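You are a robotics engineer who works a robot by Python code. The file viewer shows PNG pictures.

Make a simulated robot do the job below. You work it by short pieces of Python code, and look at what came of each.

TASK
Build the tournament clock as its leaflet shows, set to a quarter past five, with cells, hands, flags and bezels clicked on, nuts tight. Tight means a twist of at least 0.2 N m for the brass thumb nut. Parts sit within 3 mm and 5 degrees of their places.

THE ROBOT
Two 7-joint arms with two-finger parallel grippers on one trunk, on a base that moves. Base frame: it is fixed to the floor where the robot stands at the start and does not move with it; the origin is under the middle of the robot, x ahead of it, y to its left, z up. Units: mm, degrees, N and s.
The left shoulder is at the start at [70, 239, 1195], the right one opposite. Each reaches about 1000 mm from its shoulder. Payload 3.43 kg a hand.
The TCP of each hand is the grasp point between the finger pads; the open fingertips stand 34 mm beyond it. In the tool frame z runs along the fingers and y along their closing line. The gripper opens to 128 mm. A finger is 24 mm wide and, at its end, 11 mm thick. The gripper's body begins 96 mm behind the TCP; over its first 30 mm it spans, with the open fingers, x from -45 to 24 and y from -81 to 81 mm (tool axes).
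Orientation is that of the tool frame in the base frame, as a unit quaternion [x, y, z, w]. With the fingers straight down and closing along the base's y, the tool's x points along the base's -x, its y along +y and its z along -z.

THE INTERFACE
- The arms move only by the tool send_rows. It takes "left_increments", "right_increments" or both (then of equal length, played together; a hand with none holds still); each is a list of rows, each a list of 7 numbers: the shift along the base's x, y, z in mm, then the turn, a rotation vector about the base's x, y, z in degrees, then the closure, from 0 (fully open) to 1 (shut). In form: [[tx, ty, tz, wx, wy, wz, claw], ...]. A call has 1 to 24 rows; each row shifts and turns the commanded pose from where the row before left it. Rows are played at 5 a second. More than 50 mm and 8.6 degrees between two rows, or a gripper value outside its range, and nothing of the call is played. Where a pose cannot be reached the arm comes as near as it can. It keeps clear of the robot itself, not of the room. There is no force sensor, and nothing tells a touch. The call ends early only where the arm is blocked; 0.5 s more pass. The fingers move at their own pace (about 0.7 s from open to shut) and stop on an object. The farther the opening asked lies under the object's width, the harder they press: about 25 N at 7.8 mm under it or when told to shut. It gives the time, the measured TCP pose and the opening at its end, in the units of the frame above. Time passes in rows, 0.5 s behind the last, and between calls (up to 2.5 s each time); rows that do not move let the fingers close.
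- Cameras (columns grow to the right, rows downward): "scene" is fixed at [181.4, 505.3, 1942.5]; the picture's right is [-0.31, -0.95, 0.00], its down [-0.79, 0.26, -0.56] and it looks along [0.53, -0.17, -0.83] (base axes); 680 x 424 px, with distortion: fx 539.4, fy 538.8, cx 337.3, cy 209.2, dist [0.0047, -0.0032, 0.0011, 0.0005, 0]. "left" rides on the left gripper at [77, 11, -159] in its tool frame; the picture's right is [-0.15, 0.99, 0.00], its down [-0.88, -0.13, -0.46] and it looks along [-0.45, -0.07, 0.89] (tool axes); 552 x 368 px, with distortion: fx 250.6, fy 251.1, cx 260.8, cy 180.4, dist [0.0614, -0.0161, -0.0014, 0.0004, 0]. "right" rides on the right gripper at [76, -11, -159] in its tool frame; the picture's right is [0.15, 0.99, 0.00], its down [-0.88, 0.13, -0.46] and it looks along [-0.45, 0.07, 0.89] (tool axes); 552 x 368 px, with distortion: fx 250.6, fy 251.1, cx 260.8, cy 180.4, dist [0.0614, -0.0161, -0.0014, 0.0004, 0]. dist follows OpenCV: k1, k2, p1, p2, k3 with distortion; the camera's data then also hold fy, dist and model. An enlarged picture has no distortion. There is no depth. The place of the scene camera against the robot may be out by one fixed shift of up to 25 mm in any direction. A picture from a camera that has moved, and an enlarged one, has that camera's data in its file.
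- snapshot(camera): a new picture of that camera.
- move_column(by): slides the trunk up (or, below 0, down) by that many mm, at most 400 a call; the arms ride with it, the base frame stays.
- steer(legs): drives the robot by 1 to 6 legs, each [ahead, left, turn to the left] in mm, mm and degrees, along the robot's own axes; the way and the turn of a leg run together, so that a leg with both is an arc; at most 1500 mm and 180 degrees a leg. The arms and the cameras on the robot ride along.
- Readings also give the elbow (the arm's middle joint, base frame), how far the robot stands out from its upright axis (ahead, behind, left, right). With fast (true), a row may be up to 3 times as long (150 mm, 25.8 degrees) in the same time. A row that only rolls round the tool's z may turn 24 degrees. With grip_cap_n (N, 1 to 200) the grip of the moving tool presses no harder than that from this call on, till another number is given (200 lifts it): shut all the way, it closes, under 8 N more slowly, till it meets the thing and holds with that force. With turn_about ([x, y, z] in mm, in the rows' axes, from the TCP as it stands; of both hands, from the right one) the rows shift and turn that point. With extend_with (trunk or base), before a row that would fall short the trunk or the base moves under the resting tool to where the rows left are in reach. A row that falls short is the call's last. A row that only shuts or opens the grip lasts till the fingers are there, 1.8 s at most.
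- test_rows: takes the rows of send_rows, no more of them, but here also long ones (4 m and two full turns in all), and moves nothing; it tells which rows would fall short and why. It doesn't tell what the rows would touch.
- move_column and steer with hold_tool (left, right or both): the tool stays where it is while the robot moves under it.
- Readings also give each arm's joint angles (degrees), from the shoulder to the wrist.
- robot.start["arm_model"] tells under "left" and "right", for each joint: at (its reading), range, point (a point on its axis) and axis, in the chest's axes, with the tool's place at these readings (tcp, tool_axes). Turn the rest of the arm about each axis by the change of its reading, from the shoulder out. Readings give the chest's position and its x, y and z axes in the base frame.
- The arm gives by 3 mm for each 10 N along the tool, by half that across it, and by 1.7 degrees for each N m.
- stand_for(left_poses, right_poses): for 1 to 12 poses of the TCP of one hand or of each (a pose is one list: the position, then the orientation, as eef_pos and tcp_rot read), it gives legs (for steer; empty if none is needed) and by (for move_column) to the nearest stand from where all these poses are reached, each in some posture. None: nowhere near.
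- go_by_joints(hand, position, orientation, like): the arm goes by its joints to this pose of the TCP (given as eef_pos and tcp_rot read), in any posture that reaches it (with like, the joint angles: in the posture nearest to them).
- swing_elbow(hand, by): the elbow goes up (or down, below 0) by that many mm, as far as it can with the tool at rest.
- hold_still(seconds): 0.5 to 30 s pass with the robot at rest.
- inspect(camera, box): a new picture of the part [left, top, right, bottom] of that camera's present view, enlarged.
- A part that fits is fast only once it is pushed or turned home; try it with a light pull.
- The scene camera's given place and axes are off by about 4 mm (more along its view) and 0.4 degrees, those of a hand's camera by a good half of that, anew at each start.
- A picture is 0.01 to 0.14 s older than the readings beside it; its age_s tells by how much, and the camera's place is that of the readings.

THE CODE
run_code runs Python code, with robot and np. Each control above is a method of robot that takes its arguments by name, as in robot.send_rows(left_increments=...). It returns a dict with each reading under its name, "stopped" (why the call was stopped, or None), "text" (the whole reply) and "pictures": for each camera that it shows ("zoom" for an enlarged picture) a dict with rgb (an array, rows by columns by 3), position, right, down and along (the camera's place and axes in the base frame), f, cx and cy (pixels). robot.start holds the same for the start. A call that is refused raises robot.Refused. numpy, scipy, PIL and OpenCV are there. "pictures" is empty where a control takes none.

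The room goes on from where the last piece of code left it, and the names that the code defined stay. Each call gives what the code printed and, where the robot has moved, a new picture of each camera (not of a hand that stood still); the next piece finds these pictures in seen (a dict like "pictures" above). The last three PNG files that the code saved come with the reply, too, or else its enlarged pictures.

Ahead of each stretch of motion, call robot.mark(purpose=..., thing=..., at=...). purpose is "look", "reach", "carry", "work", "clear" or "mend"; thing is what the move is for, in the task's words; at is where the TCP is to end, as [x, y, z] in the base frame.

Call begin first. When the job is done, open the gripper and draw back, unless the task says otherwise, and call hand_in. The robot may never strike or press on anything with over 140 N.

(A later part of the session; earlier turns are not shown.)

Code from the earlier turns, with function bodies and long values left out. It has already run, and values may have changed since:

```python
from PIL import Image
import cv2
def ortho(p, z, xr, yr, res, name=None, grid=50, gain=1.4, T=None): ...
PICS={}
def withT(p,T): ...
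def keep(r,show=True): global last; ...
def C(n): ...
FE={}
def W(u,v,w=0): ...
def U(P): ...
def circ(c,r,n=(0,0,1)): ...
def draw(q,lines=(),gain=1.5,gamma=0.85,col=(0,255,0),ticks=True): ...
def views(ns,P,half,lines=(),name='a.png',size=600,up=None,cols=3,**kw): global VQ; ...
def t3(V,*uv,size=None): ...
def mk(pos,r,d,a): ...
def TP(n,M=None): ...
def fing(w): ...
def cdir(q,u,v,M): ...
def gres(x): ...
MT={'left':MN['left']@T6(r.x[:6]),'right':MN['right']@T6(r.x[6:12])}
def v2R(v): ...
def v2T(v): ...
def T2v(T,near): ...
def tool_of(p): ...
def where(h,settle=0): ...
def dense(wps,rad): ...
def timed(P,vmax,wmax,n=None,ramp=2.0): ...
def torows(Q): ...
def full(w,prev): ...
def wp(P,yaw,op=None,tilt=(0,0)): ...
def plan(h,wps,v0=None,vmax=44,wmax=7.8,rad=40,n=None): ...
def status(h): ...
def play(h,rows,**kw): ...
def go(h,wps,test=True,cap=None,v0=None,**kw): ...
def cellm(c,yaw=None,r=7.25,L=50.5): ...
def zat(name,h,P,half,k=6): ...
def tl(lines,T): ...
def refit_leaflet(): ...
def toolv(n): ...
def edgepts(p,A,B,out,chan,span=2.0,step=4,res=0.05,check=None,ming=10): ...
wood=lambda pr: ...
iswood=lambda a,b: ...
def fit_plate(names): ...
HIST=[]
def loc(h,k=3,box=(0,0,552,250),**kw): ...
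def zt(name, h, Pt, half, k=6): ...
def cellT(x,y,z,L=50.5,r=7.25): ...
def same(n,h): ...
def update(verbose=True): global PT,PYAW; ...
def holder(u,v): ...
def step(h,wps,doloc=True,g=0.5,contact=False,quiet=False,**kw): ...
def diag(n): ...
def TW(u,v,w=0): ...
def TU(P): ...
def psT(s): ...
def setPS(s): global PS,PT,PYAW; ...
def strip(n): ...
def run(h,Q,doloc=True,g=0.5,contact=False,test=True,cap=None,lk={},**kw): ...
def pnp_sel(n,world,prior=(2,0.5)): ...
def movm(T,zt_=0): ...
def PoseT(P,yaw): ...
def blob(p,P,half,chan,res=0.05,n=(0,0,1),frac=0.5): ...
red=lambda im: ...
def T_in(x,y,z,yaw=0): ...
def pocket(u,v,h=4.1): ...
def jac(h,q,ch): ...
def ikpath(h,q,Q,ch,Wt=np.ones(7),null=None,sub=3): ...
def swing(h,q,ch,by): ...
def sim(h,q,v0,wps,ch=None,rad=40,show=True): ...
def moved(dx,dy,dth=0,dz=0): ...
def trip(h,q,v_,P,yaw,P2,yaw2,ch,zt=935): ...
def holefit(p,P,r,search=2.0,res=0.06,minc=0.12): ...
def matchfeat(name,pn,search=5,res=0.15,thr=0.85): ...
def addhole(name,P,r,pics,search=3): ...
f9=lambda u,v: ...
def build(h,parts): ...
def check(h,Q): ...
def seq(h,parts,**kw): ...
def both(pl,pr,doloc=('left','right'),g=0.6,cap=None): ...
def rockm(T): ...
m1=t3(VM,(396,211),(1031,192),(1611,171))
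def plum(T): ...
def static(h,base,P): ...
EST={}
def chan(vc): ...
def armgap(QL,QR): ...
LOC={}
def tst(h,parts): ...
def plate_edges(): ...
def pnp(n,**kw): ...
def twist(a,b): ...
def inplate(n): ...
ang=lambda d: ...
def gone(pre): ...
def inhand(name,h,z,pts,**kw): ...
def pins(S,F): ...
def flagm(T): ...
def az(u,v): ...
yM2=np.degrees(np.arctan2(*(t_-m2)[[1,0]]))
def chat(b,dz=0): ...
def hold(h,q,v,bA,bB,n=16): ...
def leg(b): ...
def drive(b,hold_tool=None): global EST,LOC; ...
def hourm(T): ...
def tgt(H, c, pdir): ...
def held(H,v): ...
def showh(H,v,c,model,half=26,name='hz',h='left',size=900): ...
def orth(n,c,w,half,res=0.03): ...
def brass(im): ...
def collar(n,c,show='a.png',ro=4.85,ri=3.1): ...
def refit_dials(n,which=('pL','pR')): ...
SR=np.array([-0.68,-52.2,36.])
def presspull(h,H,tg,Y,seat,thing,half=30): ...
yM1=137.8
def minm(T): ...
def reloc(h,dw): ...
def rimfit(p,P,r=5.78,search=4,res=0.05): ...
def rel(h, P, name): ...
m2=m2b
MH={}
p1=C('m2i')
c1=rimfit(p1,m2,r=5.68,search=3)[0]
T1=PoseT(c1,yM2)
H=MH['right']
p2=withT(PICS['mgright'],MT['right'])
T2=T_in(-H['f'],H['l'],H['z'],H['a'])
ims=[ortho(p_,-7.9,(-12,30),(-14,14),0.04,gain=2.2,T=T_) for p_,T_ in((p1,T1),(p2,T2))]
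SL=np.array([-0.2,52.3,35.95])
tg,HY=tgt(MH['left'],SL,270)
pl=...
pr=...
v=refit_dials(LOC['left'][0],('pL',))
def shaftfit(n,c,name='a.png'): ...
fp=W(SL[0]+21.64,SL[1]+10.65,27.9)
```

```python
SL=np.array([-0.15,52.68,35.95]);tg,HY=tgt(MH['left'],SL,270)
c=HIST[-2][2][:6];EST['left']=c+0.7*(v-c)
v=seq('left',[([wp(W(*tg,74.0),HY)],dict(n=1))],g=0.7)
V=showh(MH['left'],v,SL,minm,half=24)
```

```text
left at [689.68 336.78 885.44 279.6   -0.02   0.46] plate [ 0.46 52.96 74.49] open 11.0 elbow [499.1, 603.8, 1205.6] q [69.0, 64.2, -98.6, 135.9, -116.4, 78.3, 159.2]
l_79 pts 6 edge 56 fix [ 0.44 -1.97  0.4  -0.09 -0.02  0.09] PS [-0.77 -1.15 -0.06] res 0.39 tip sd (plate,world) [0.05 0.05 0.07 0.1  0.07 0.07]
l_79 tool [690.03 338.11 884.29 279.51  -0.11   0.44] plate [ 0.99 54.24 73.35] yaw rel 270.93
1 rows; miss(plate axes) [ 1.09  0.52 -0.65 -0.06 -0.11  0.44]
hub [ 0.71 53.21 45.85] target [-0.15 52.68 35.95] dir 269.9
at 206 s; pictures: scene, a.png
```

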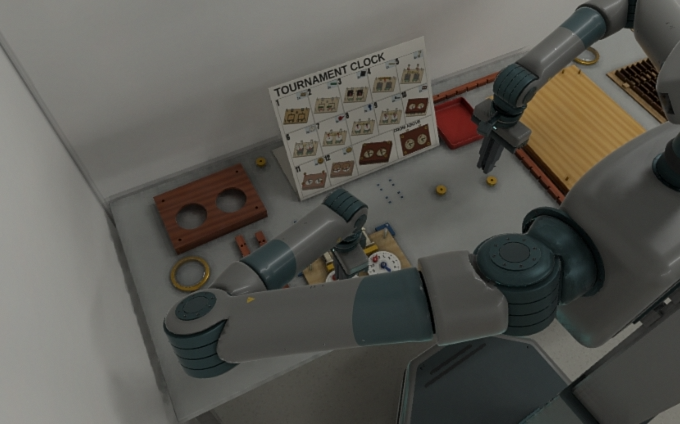

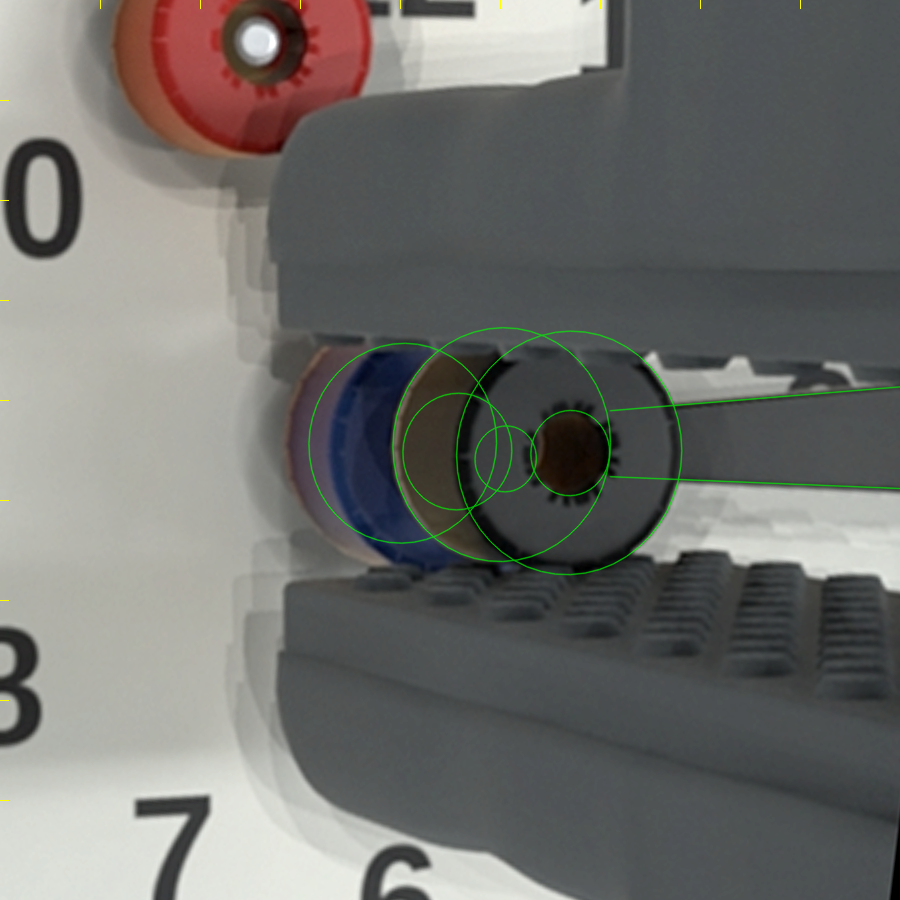

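```python
t2_=tg+[0,-0.1]
v=seq('left',[([wp(W(*t2_,73.3),HY)],dict(n=1)),([wp(W(*t2_,68.7),HY)],dict(n=2))],contact=True)
V=showh(MH['left'],v,SL,minm,half=24)
```

```text
left at [687.65 335.56 879.66 279.6    0.26  -0.12] plate [-1.74 52.08 68.72] open 11.0 elbow [496.9, 604.4, 1201.7] q [68.2, 64.0, -98.8, 136.1, -118.0, 78.1, 159.9]
l_80 pts 6 edge 56 fix [ 1.4  -1.28 -1.06 -0.11 -0.02  0.09] PS [-0.78 -1.15 -0.05] res 0.42 tip sd (plate,world) [0.05 0.05 0.07 0.1  0.07 0.07]
l_80 tool [688.98 336.9  880.17 279.51   0.15  -0.15] plate [-0.21 53.21 69.23] yaw rel 270.91
3 rows; miss(plate axes) [-0.14 -0.38  0.53 -0.07  0.15 -0.15]
hub [-0.19 52.26 41.72] target [-0.15 52.68 35.95] dir 269.9
at 207 s; pictures: scene, left, a.png
```

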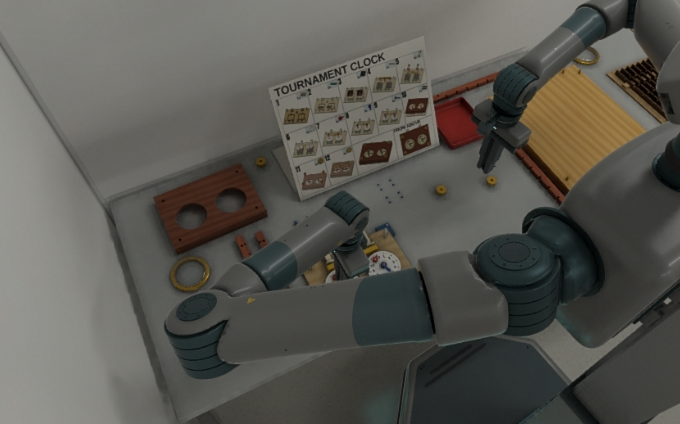

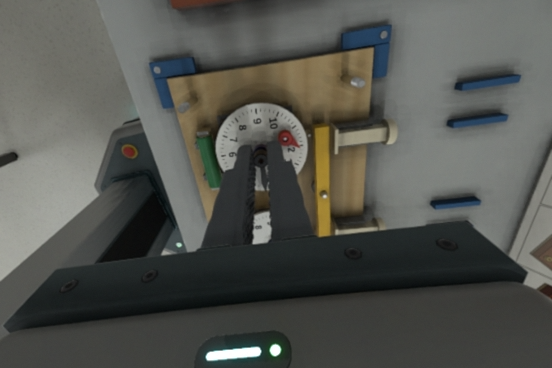

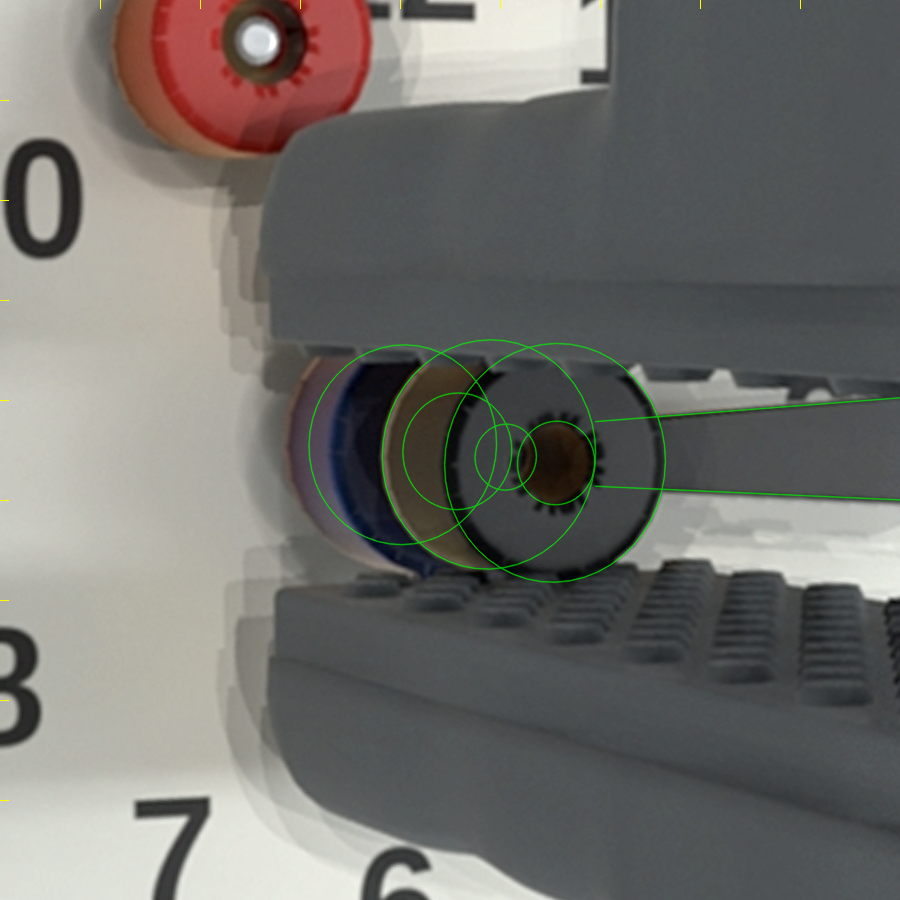

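```python
tg=tg+[0,0.1]
v=presspull('left',MH['left'],tg,HY,65.6,'minute hand')
```

```text
left at [688.63 335.82 875.78 279.58   0.32  -0.12] plate [-0.72 52.19 64.84] open 11.0 elbow [497.3, 603.4, 1200.8] q [67.7, 63.9, -98.9, 135.7, -118.5, 77.8, 159.8]
l_81 pts 6 edge 56 fix [-0.06 -1.29 -0.42 -0.12  0.15  0.14] PS [-0.77 -1.2  -0.07] res 0.46 tip sd (plate,world) [0.05 0.05 0.08 0.11 0.07 0.08]
l_81 tool [689.01 336.83 875.74 279.52   0.2   -0.31] plate [-0.22 53.18 64.8 ] yaw rel 270.94
3 rows; miss(plate axes) [-0.11 -0.66  2.5  -0.06  0.2  -0.31]
hub [-0.12 52.24 37.29]
left at [688.03 336.28 879.45 279.53   0.2   -0.1 ] plate [-1.27 52.78 68.51] open 11.0 elbow [499.4, 602.9, 1200.0] q [67.9, 64.1, -98.6, 135.9, -118.0, 78.0, 159.6]
l_82 pts 6 edge 56 fix [ 0.91 -1.7   0.23 -0.11  0.06  0.12] PS [-0.81 -1.47 -0.07] res 0.75 tip sd (plate,world) [0.09 0.06 0.08 0.12 0.07 0.08]
l_82 tool [689.1  337.4  878.62 279.45   0.09  -0.21] plate [-0.01 53.99 67.68] yaw rel 270.88
2 rows; miss(plate axes) [ 0.05 -0.07 -0.02 -0.12  0.09 -0.21]
hub [ 0.   52.74 40.18] rose 2.2000000000000455
at 208 s; pictures: scene, a.png
```

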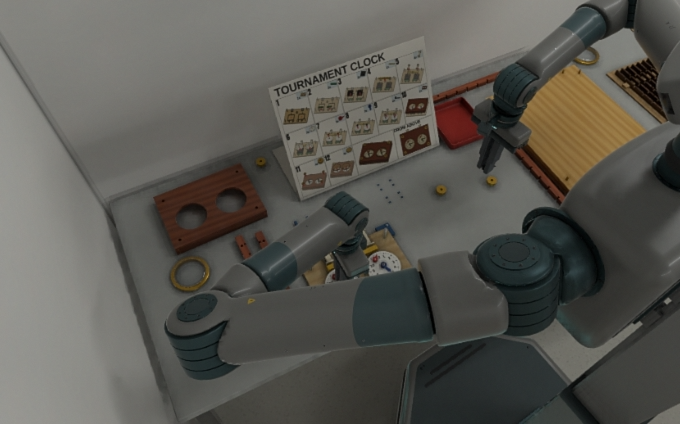

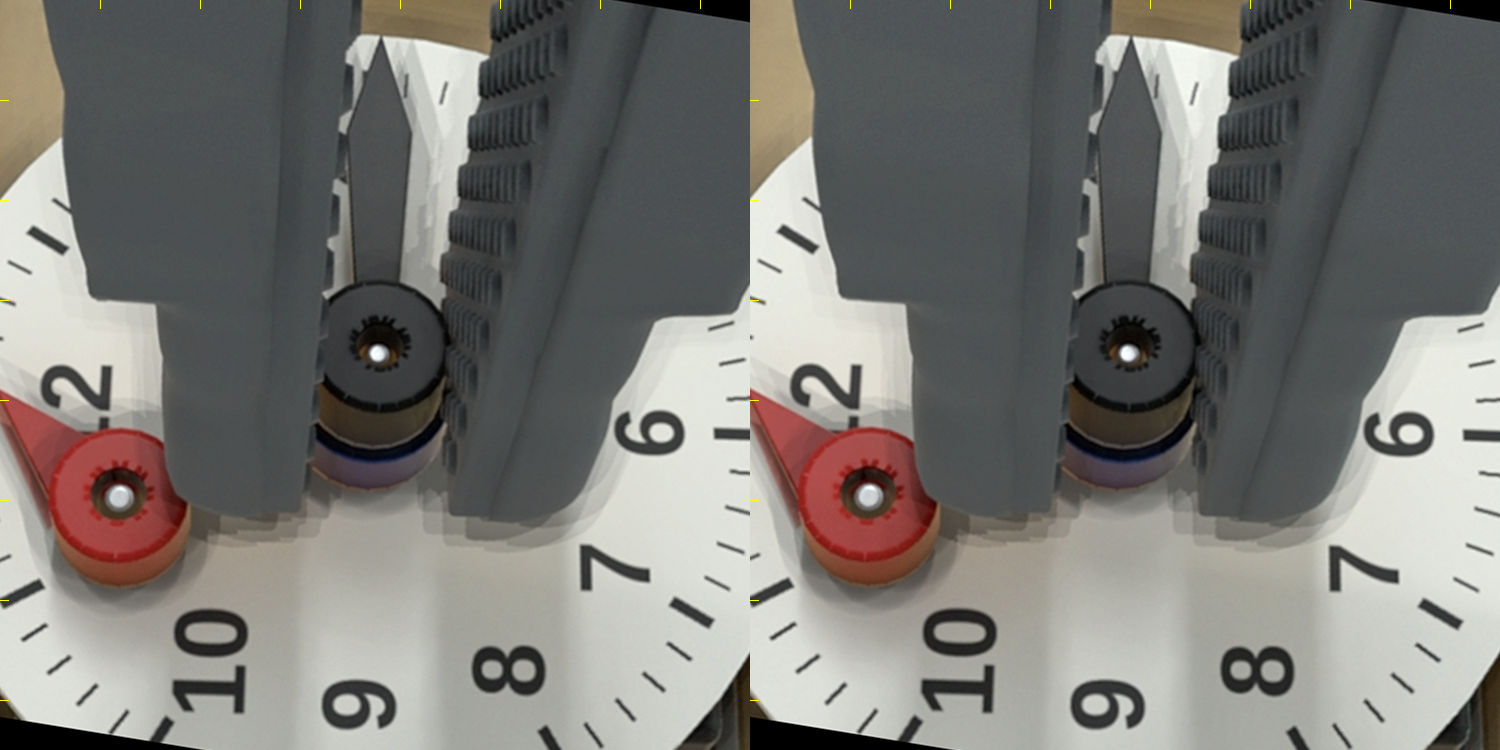

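```python
zat('sNL','left',W(-53,99,25),35);same('sNL','left');zat('sFL','left',W(76,99,25),35);same('sFL','left')
V=views(['S8','sNL','l_63'],W(-53,99,25),32,circ(W(-53,99,-0.6),3)+circ(W(-53,99,29.7),3)+circ(W(-53,99,50),3),size=650,up=np.array([0,0,1.]))
zat('csS','scene',[999,585,815],140)
V=views(['csS'],[999,585,815],140,(),size=1200,name='b.png')
zat('lfS','scene',[1020,170,880],220)
Image.fromarray(np.clip(PICS['lfS']['rgb']*1.7,0,255).astype(np.uint8)).save('c.png')
```

```text
at 208 s; pictures: a.png, b.png, c.png
```

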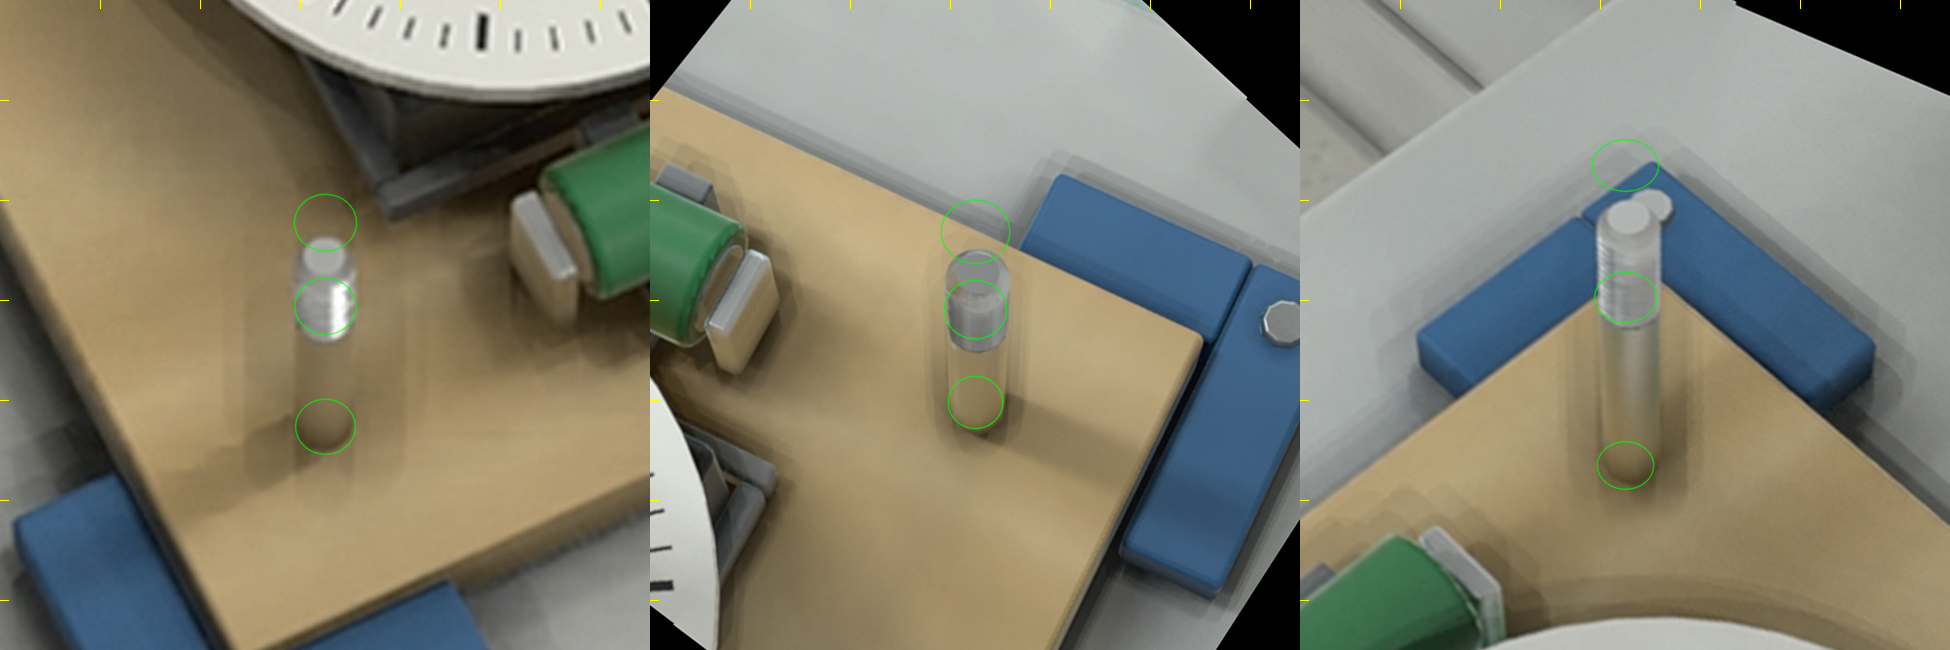

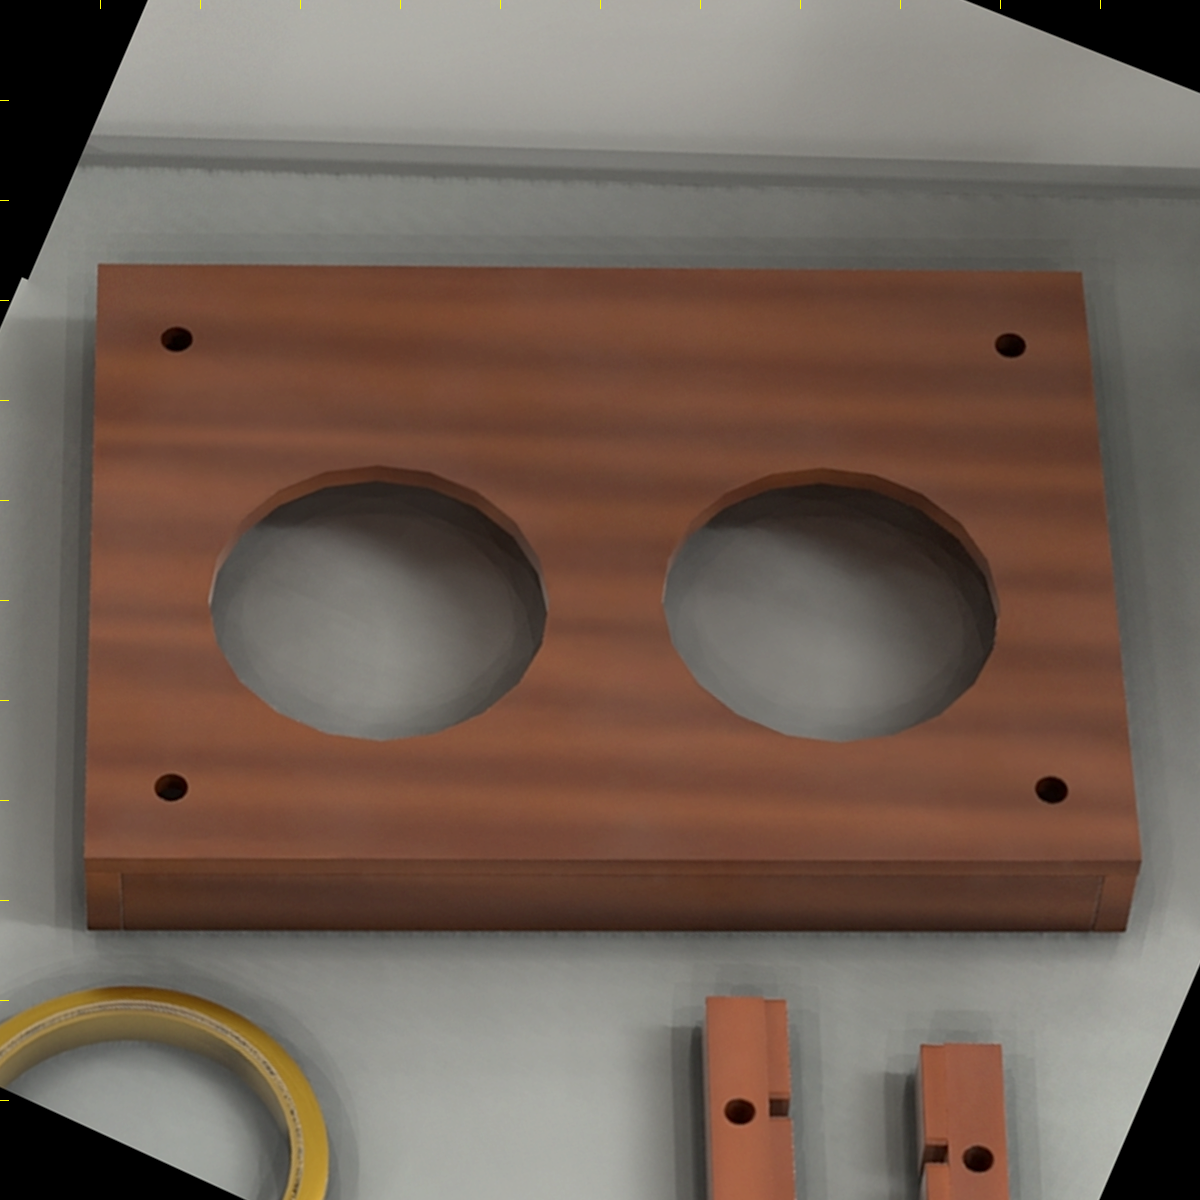

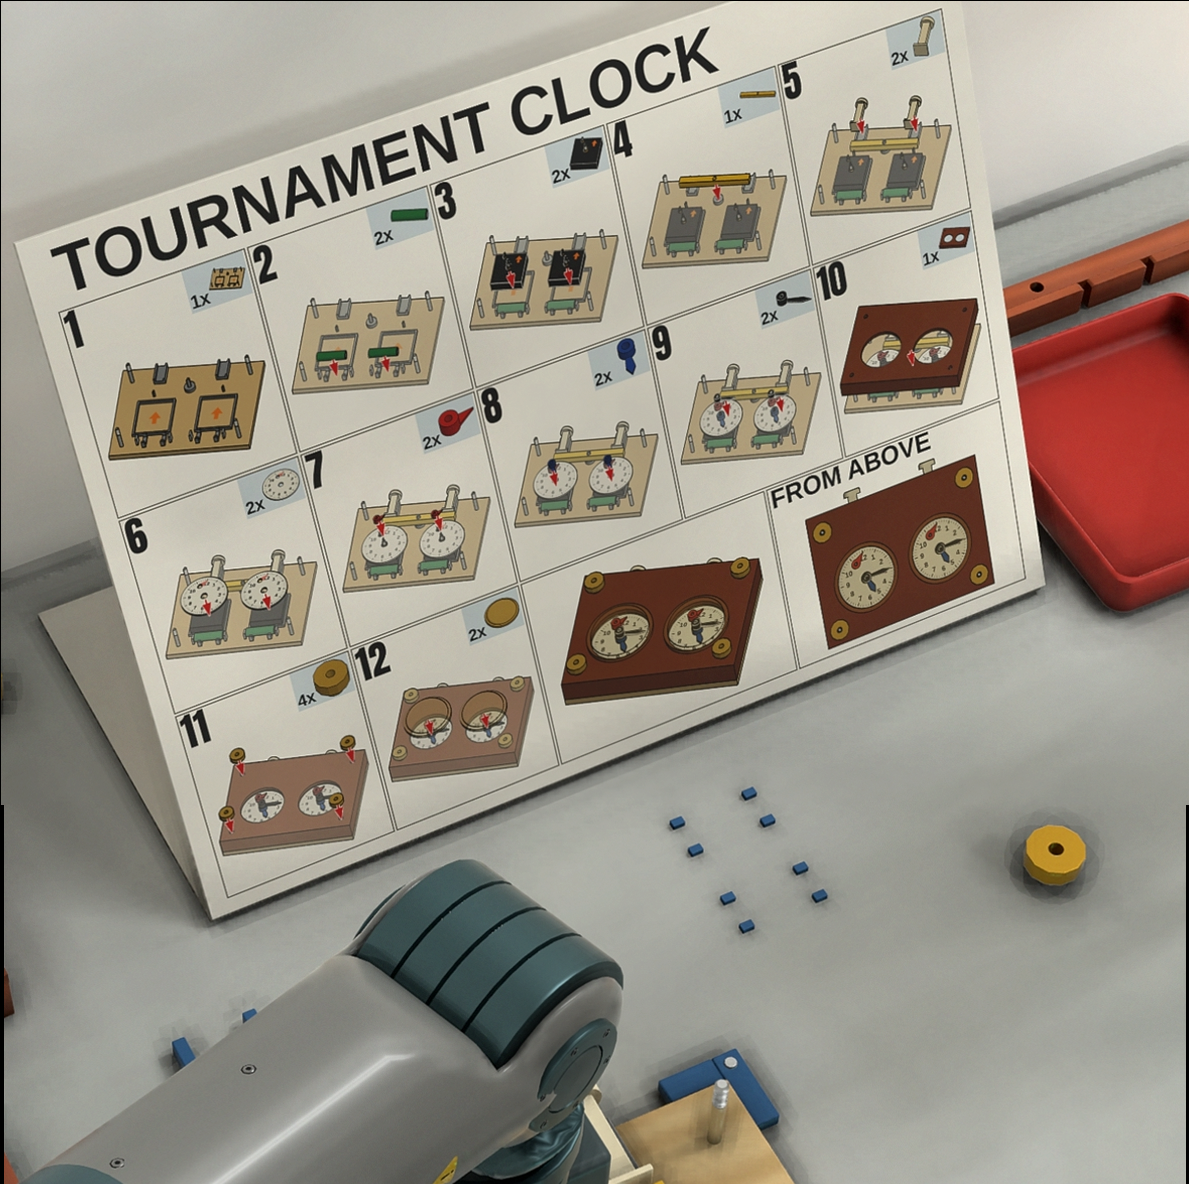

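```python
cs=np.array([FE['cs%d'%i]['P'] for i in (1,2,3,4)]);print(cs)
print([np.linalg.norm(cs[i]-cs[(i+1)%4]) for i in range(4)])
d=(cs[0]+cs[1]-cs[2]-cs[3])/2;CY=np.degrees(np.arctan2(d[1],d[0]))-90;cc=cs.mean(0);print(CY,cc)
TC=PoseT(cc,CY)@PoseT([-11.5,0,0],0);print(TC[:3,3]);print((cs-TC[:3,3])@TC[:3,:3])
def casem(T,r=38.5): return tl(circ((0,52.3,0),r)+circ((0,-52.3,0),r)+sum([circ((a,b,0),3.6) for a in(-52.7,75.7) for b in(-99.3,99.3)],[])+[np.array([[-71,118,0],[99,118,0],[99,-118,0],[-71,-118,0],[-71,118,0.]])],T)
ims=[]
for n in ('l_62','csS'):
    ortho(C(n),0,(-90,120),(-135,135),0.2,name='a.png' if n=='l_62' else 'b.png',grid=10,gain=1.8,T=TC)
```

```text
[[ 918.51  671.09  830.74]
 [1044.75  694.27  830.83]
 [1080.05  498.93  831.02]
 [ 953.93  475.9   831.01]]
[np.float64(128.34956930711232), np.float64(198.50206100564108), np.float64(128.21169808573043), np.float64(198.38248559771367)]
10.263003223803011 [999.31 585.05 830.9 ]
[987.99 583.   830.9 ]
[[-52.67  99.06  -0.16]
 [ 75.67  99.38  -0.07]
 [ 75.61 -99.12   0.12]
 [-52.61 -99.32   0.11]]
at 208 s; pictures: a.png, b.png
```

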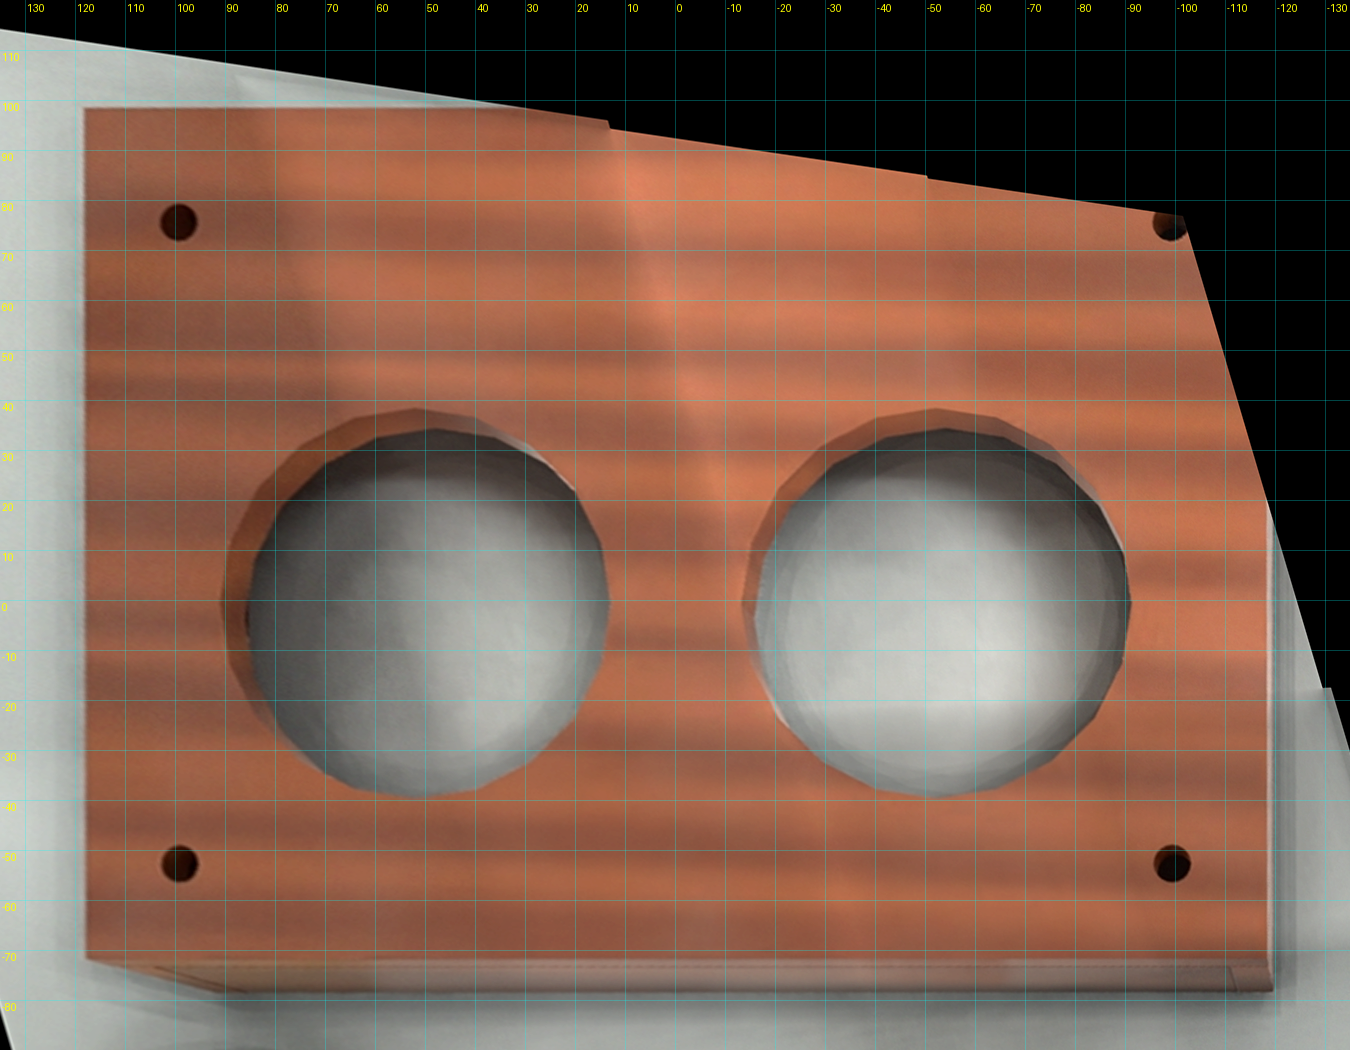

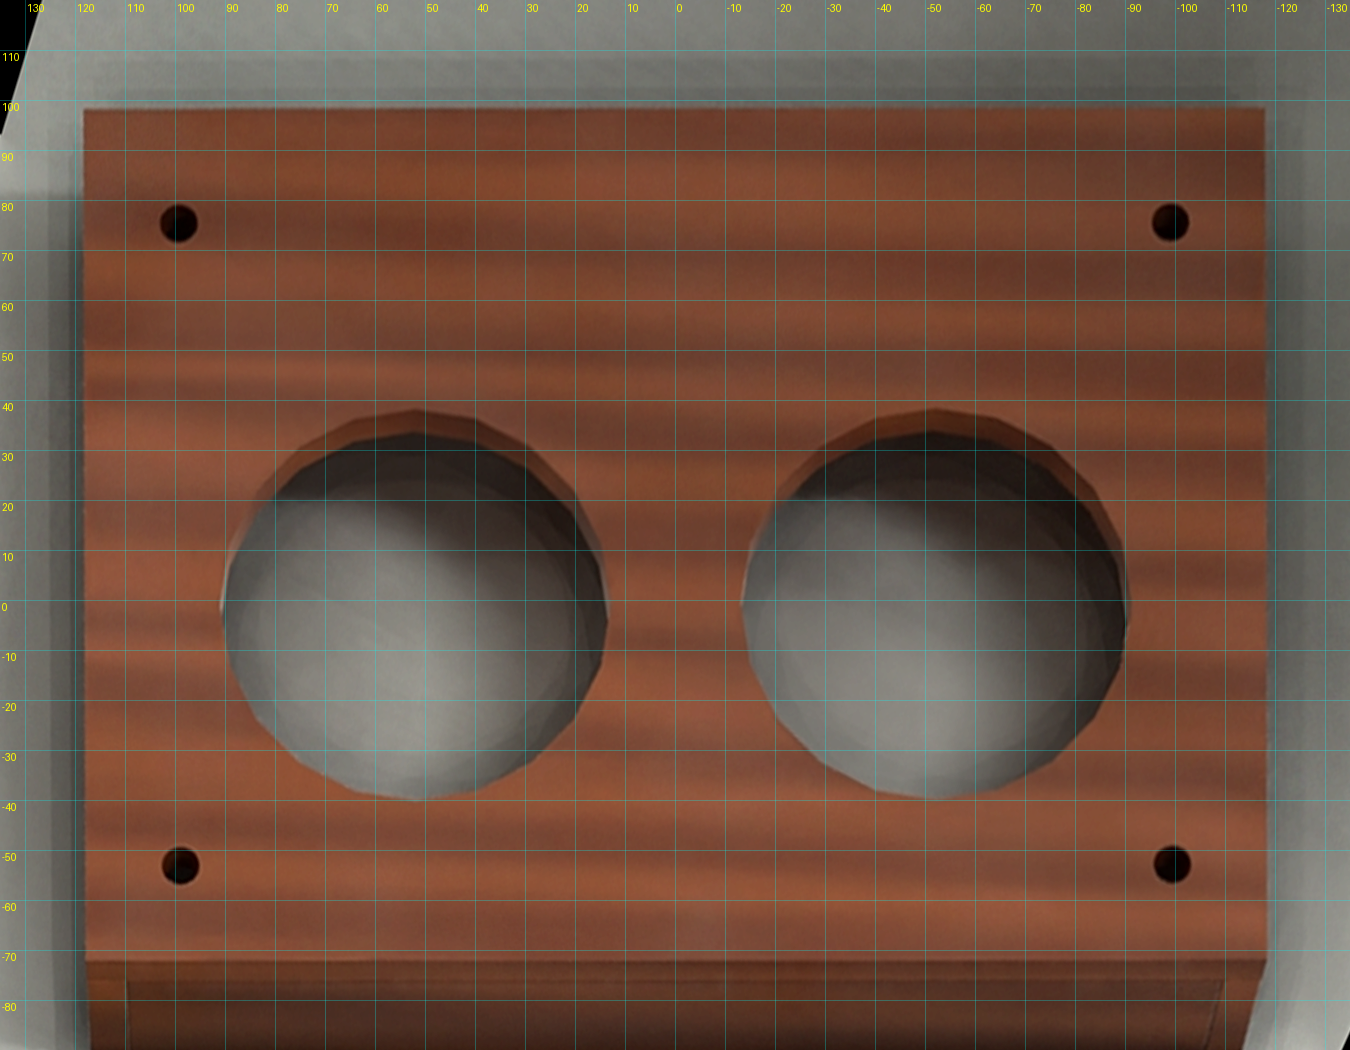

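```python
TC=TC@PoseT([-0.5,0,0],0);cg=TC[:3,3].copy()
robot.mark(purpose='clear',thing='minute hand',at=list(W(*tg,65.6)))
seq('left',[([wp(W(*tg,65.2),HY)],dict(n=1)),('grip',17)],doloc=False,contact=True)
tgL=tg.copy();HYL=HY
tg,HY=tgt(MH['right'],SR,-90);print(tg,HY)
pl=[([wp(W(*tgL,92),HYL),wp(W(tgL[0]+15,tgL[1]+20,118),HYL-6,22),wp([cg[0]-35,cg[1]-20,925],CY+183,42),wp([*cg[:2],905],CY+180,42),wp([*cg[:2],885],CY+180,42)],dict(rad=28))]
pr=[([wp(W(15,-110,120),HY-2),wp(W(*tg,100),HY),wp(W(*tg,77),HY)],dict(rad=28,n=15))]
QL,QR=build('left',pl),build('right',pr); print(len(QL),len(QR)); print(armgap(QL,QR)); tst('right',pr); tst('left',pl)
```

```text
left at [685.42 334.91 876.98 279.56   0.1    0.02] plate [-4.05 51.81 66.04] open 16.6 elbow [500.0, 602.2, 1201.7] q [68.6, 63.9, -100.1, 135.6, -118.4, 77.2, 160.0]
2 rows; miss(plate axes) [-3.96 -1.98  0.84 -0.02  0.1   0.02]
[ -0.56 -52.55] -59.71661614852698
16 16
[271. 270. 266. 256. 244. 232. 221. 217. 220. 202. 183. 165. 148. 133. 131.]
right hand would fall short: row 13 (row 13: the arm would meet the other arm; short by 8.0 mm and 0.0 degrees; the last pose is in reach with the trunk moved by 50.0 mm; with extend_with the robot looks for a place from which the rows are in reach)
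left predicted q [ 78.  41. -95.  52. -89.  74.   6.] elbow [ 663.  528. 1214.] wall min 69 tightest j4 7
every row is in reach
at 210 s; pictures: scene, left
```

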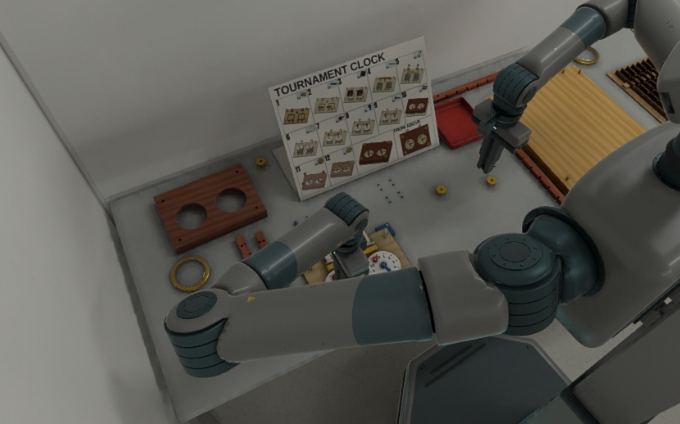

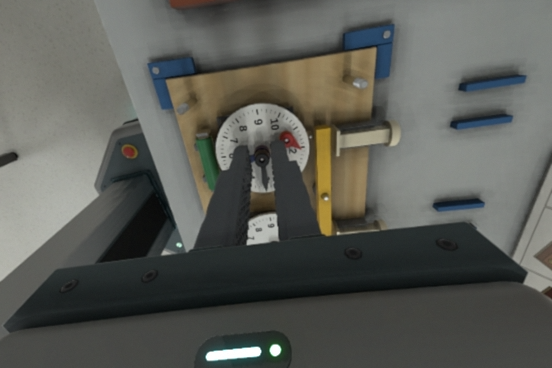

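```python
robot.mark(purpose='carry',thing='minute hand',at=list(W(*tg,65.6)))
t0=last['time'];both(pl,pr,doloc=('left','right'),g=0.55)
if last['time']>t0+1:
    v=refit_dials(LOC['right'][0]);V=showh(MH['right'],v,SR,minm,half=30,h='right');diag(LOC['right'][0])
```

```text
left predicted q [ 78.  41. -95.  52. -89.  74.   6.] elbow [ 663.  528. 1214.] wall min 69 tightest j4 7
left at [983.84 582.52 885.49 190.31  -0.24  -0.32] plate [327.99 252.11  74.55] open 42.3 elbow [658.1, 532.8, 1212.6] q [77.7, 41.6, -93.9, 53.9, -90.3, 74.2, 7.4]
l_83 pts 4 edge 0 fix [-0.57 -2.37 -2.52  0.02 -0.01  0.09] PS [-0.77 -1.2  -0.07] res 1.34 tip sd (plate,world) [0.73 0.93 0.14 0.09 0.11 0.14]
l_83 tool [987.14 583.22 886.63 190.22  -0.28  -0.34] plate [331.35 252.31  75.69] yaw rel 181.64
left 15 rows; miss [-0.31  0.36  1.63 -0.04 -0.28 -0.34]
right at [703.85 232.03 889.14 -59.57   0.19  -0.05] plate [ -1.18 -52.66  78.2 ] open 10.1 elbow [887.3, -50.4, 1182.8] q [76.6, -11.8, -104.3, 99.4, -105.4, 80.8, 9.2]
r_84 pts 12 edge 79 fix [ 0.21 -0.58  1.03 -0.02 -0.02  0.08] PS [-0.68 -0.54 -0.04] res 0.67 tip sd (plate,world) [0.04 0.05 0.08 0.1  0.11 0.08]
r_84 tool [703.98 232.14 887.99 -59.65   0.19  -0.08] plate [ -1.15 -53.24  77.04] yaw rel -68.26
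right 15 rows; miss [-0.48 -0.03  0.04  0.07  0.19 -0.08]
r_84 pts 4 edge 79 fix [ 0.5  -0.28  1.08  0.05 -0.06  0.06] PS [-0.71 -0.41 -0.04] res 0.38 tip sd (plate,world) [0.05 0.13 0.1  0.1  0.14 0.1 ]
pL few 2
pR 6 shift [ 0.23 -0.09  0.08] rms 0.01 centre [ -1.23 -52.65] rot 0.43
r_84 pts 12 edge 80 fix [ 0.45 -0.28  1.05  0.05 -0.06  0.06] PS [-0.71 -0.44 -0.07] res 0.57 tip sd (plate,world) [0.03 0.05 0.07 0.1  0.1  0.07]
hub [ -1.07 -52.9   49.28] target [ -0.68 -52.2   36.  ] dir -89.9
jFL [0.02 0.02]; jNR [-0.14 -0.14]; pL4 [ 0.15 -0.14]; pL5 [ 0.22 -0.13]; pR5 [0.   0.01]; pR6 [-0.01  0.03]; pR7 [0. 0.]; pR8 [-0.03  0.01]; pR9 [-0.02  0.01]; pR10 [-0.01  0.02]; 
near 37 0.06 -0.02 0.04; far 42 0.13 -0.04 0.05; left 2 -0.05 -0.05 -0.05; right 18 0.04 -0.03 -0.09;
at 214 s; pictures: scene, right, left, a.png
```

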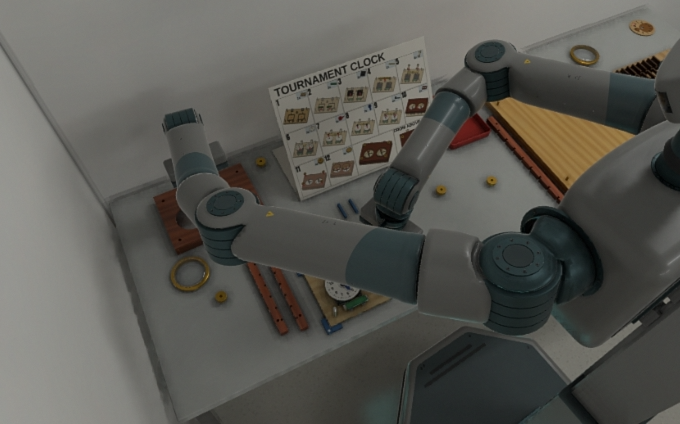

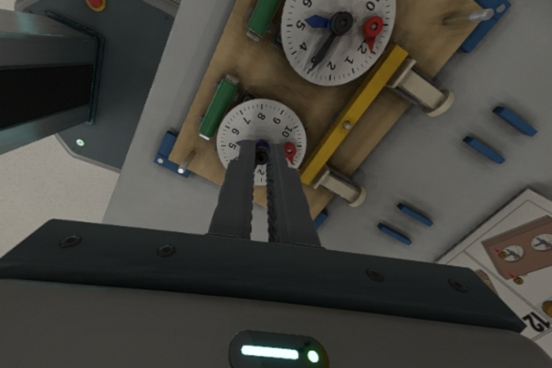

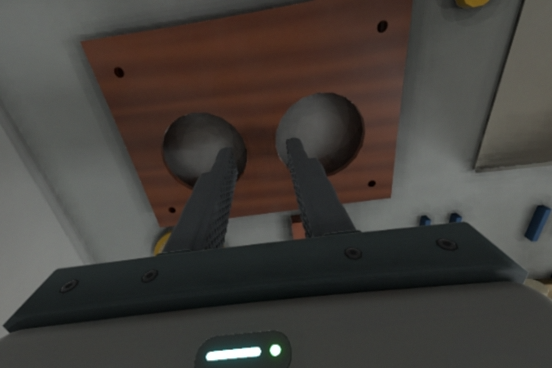

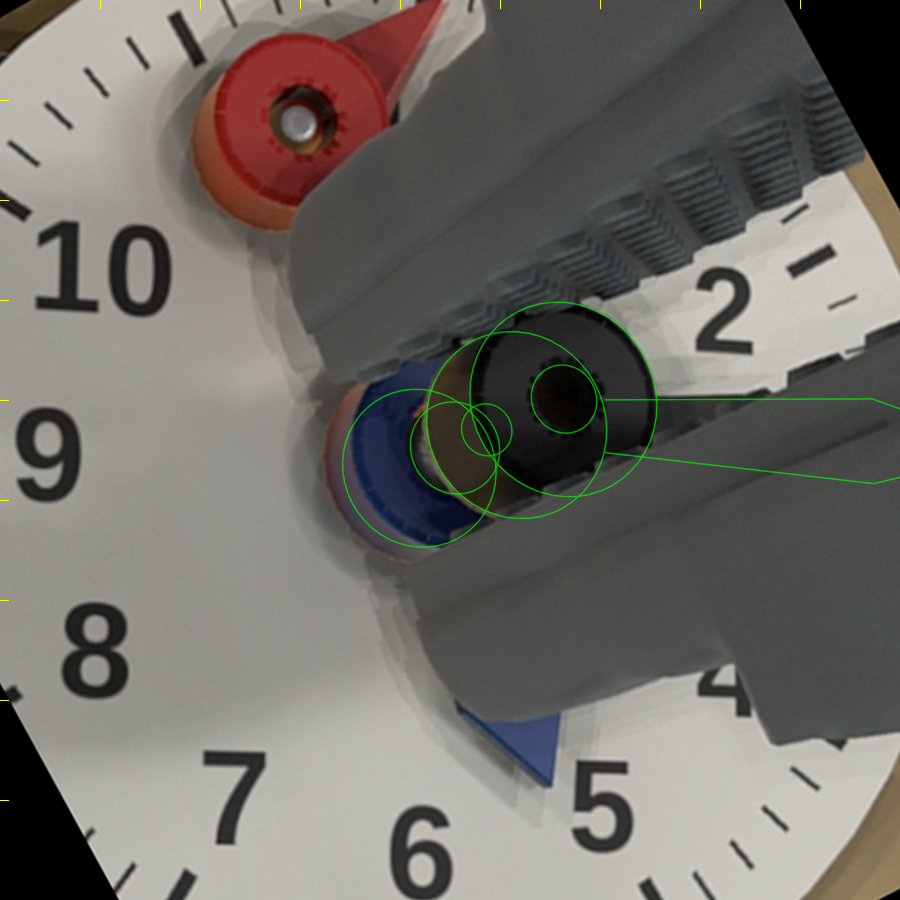

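```python
fp=W(SR[0]+21.64,SR[1]+10.5,27.9)
V=views(['hz'],W(SR[0]+10,SR[1]+5,28),22,circ(fp,1.1)+circ(fp+[0,0,0.9],6)+circ(W(*SR[:2],28.8),7)+circ(W(*SR[:2],20.8),7)+circ(W(*SR[:2],28.8),3.3),size=1100)
```

```text
at 214 s; pictures: a.png
```

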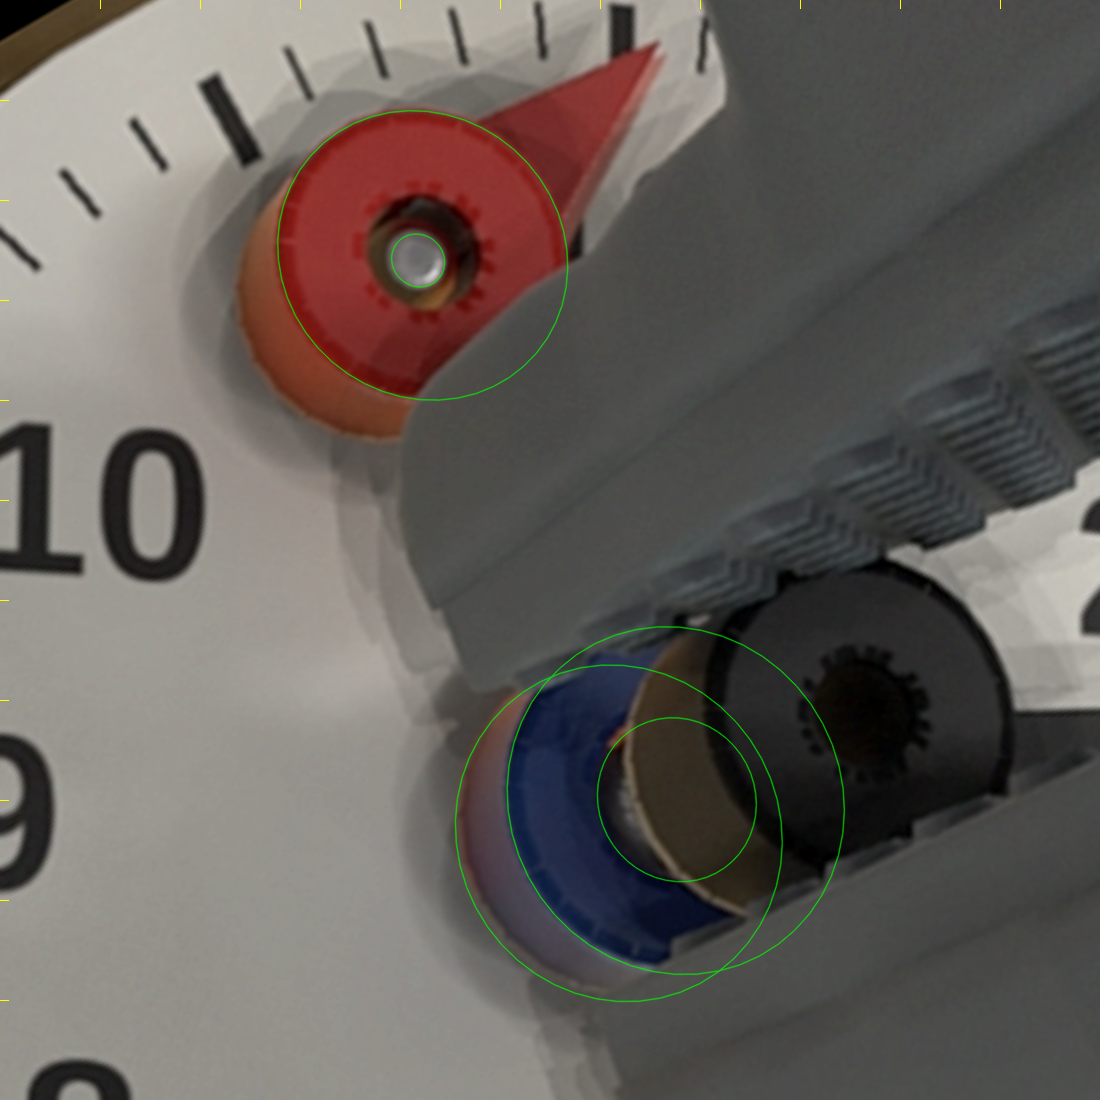

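```python
SR=np.array([-0.58,-52.2,36.]);MH['right']['f']=-0.48;tg,HY=tgt(MH['right'],SR,-90)
c=HIST[-1][2][:6];EST['right']=c+0.6*(v-c)
v=seq('right',[([wp(W(*tg,73.9),HY)],dict(n=1))],g=0.7)
V=showh(MH['right'],v,SR,minm,half=24,h='right')
```

```text
right at [705.22 231.31 884.95 -59.63   0.13   0.01] plate [ -0.   -54.34  74.01] open 10.1 elbow [882.2, -48.2, 1187.2] q [76.3, -11.8, -104.5, 99.1, -105.6, 80.6, 9.0]
r_85 pts 11 edge 78 fix [ 0.3  -0.92 -0.63  0.05  0.05  0.05] PS [-0.66 -0.39 -0.07] res 0.58 tip sd (plate,world) [0.03 0.04 0.07 0.1  0.11 0.07]
r_85 tool [704.81 232.57 885.04 -59.65   0.21  -0.01] plate [ -0.26 -53.08  74.1 ] yaw rel -68.22
1 rows; miss(plate axes) [ 0.2  -0.38  0.2   0.07  0.21 -0.01]
hub [ -0.4  -52.53  46.3 ] target [ -0.58 -52.2   36.  ] dir -89.9
at 215 s; pictures: scene, right, a.png
```

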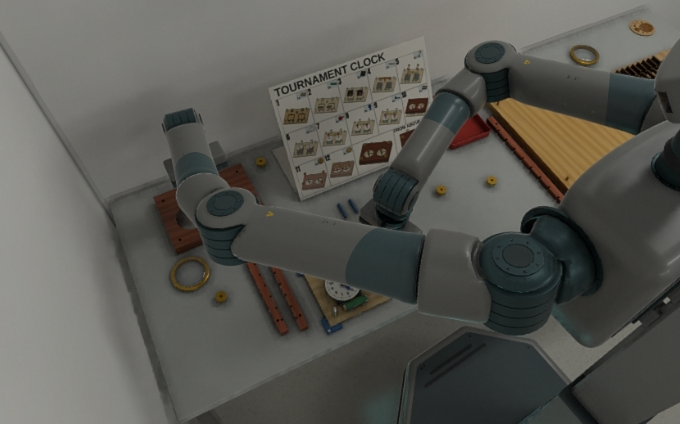

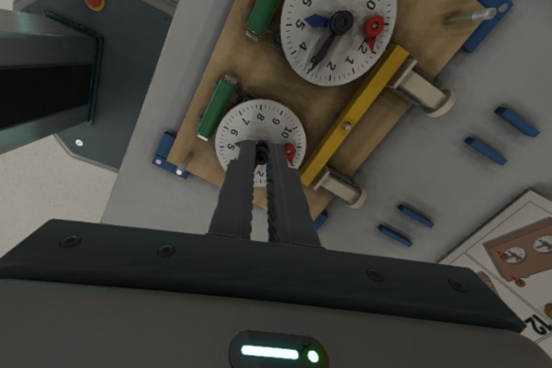

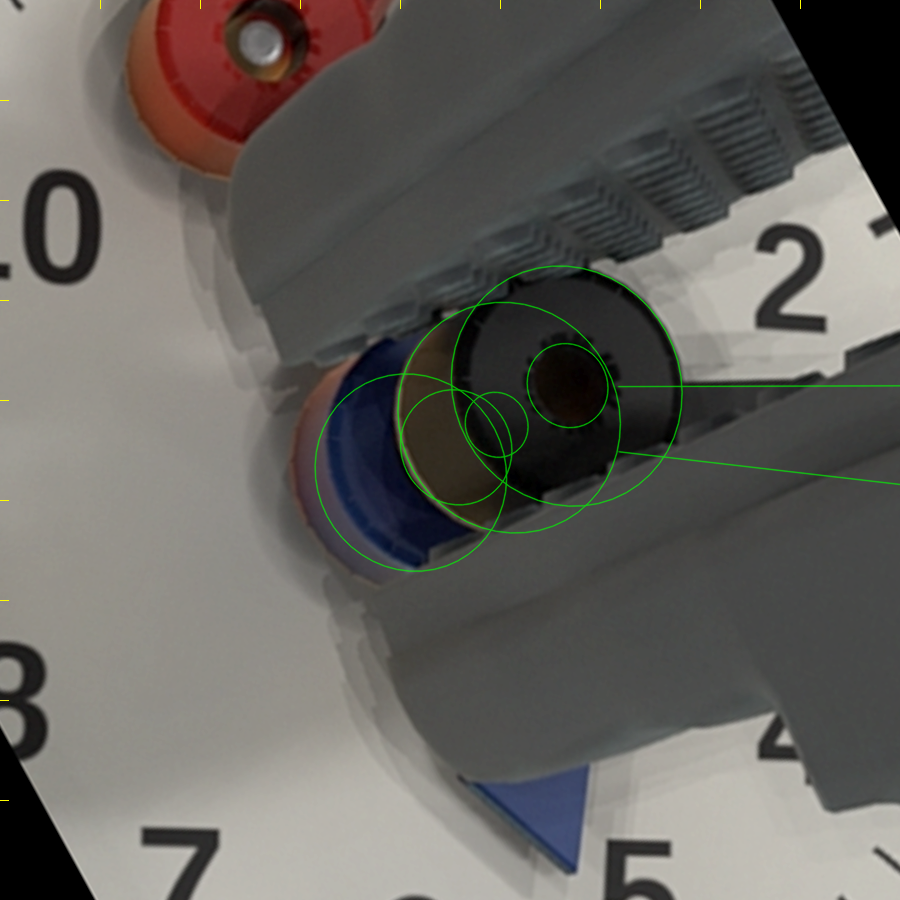

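```python
v=seq('right',[([wp(W(*tg,69),HY)],dict(n=2))],contact=True)
V=showh(MH['right'],v,SR,minm,half=24,h='right')
```

```text
right at [705.77 233.74 879.16 -59.52  -0.36   0.15] plate [  0.86 -52.07  68.22] open 10.1 elbow [883.6, -47.3, 1181.3] q [75.9, -12.1, -104.9, 98.2, -105.5, 80.5, 8.5]
r_86 pts 10 edge 77 fix [-1.22  1.13 -0.2   0.34 -0.07  0.07] PS [-0.72 -0.24 -0.12] res 1.69 tip sd (plate,world) [0.07 0.1  0.09 0.15 0.16 0.09]
r_86 tool [704.65 232.85 879.42 -59.62  -0.12   0.38] plate [ -0.27 -52.93  68.48] yaw rel -68.15
2 rows; miss(plate axes) [ 0.04 -0.13 -0.52  0.1  -0.12  0.38]
hub [ -0.63 -52.5   40.68] target [ -0.58 -52.2   36.  ] dir -89.8
at 216 s; pictures: scene, right, a.png
```

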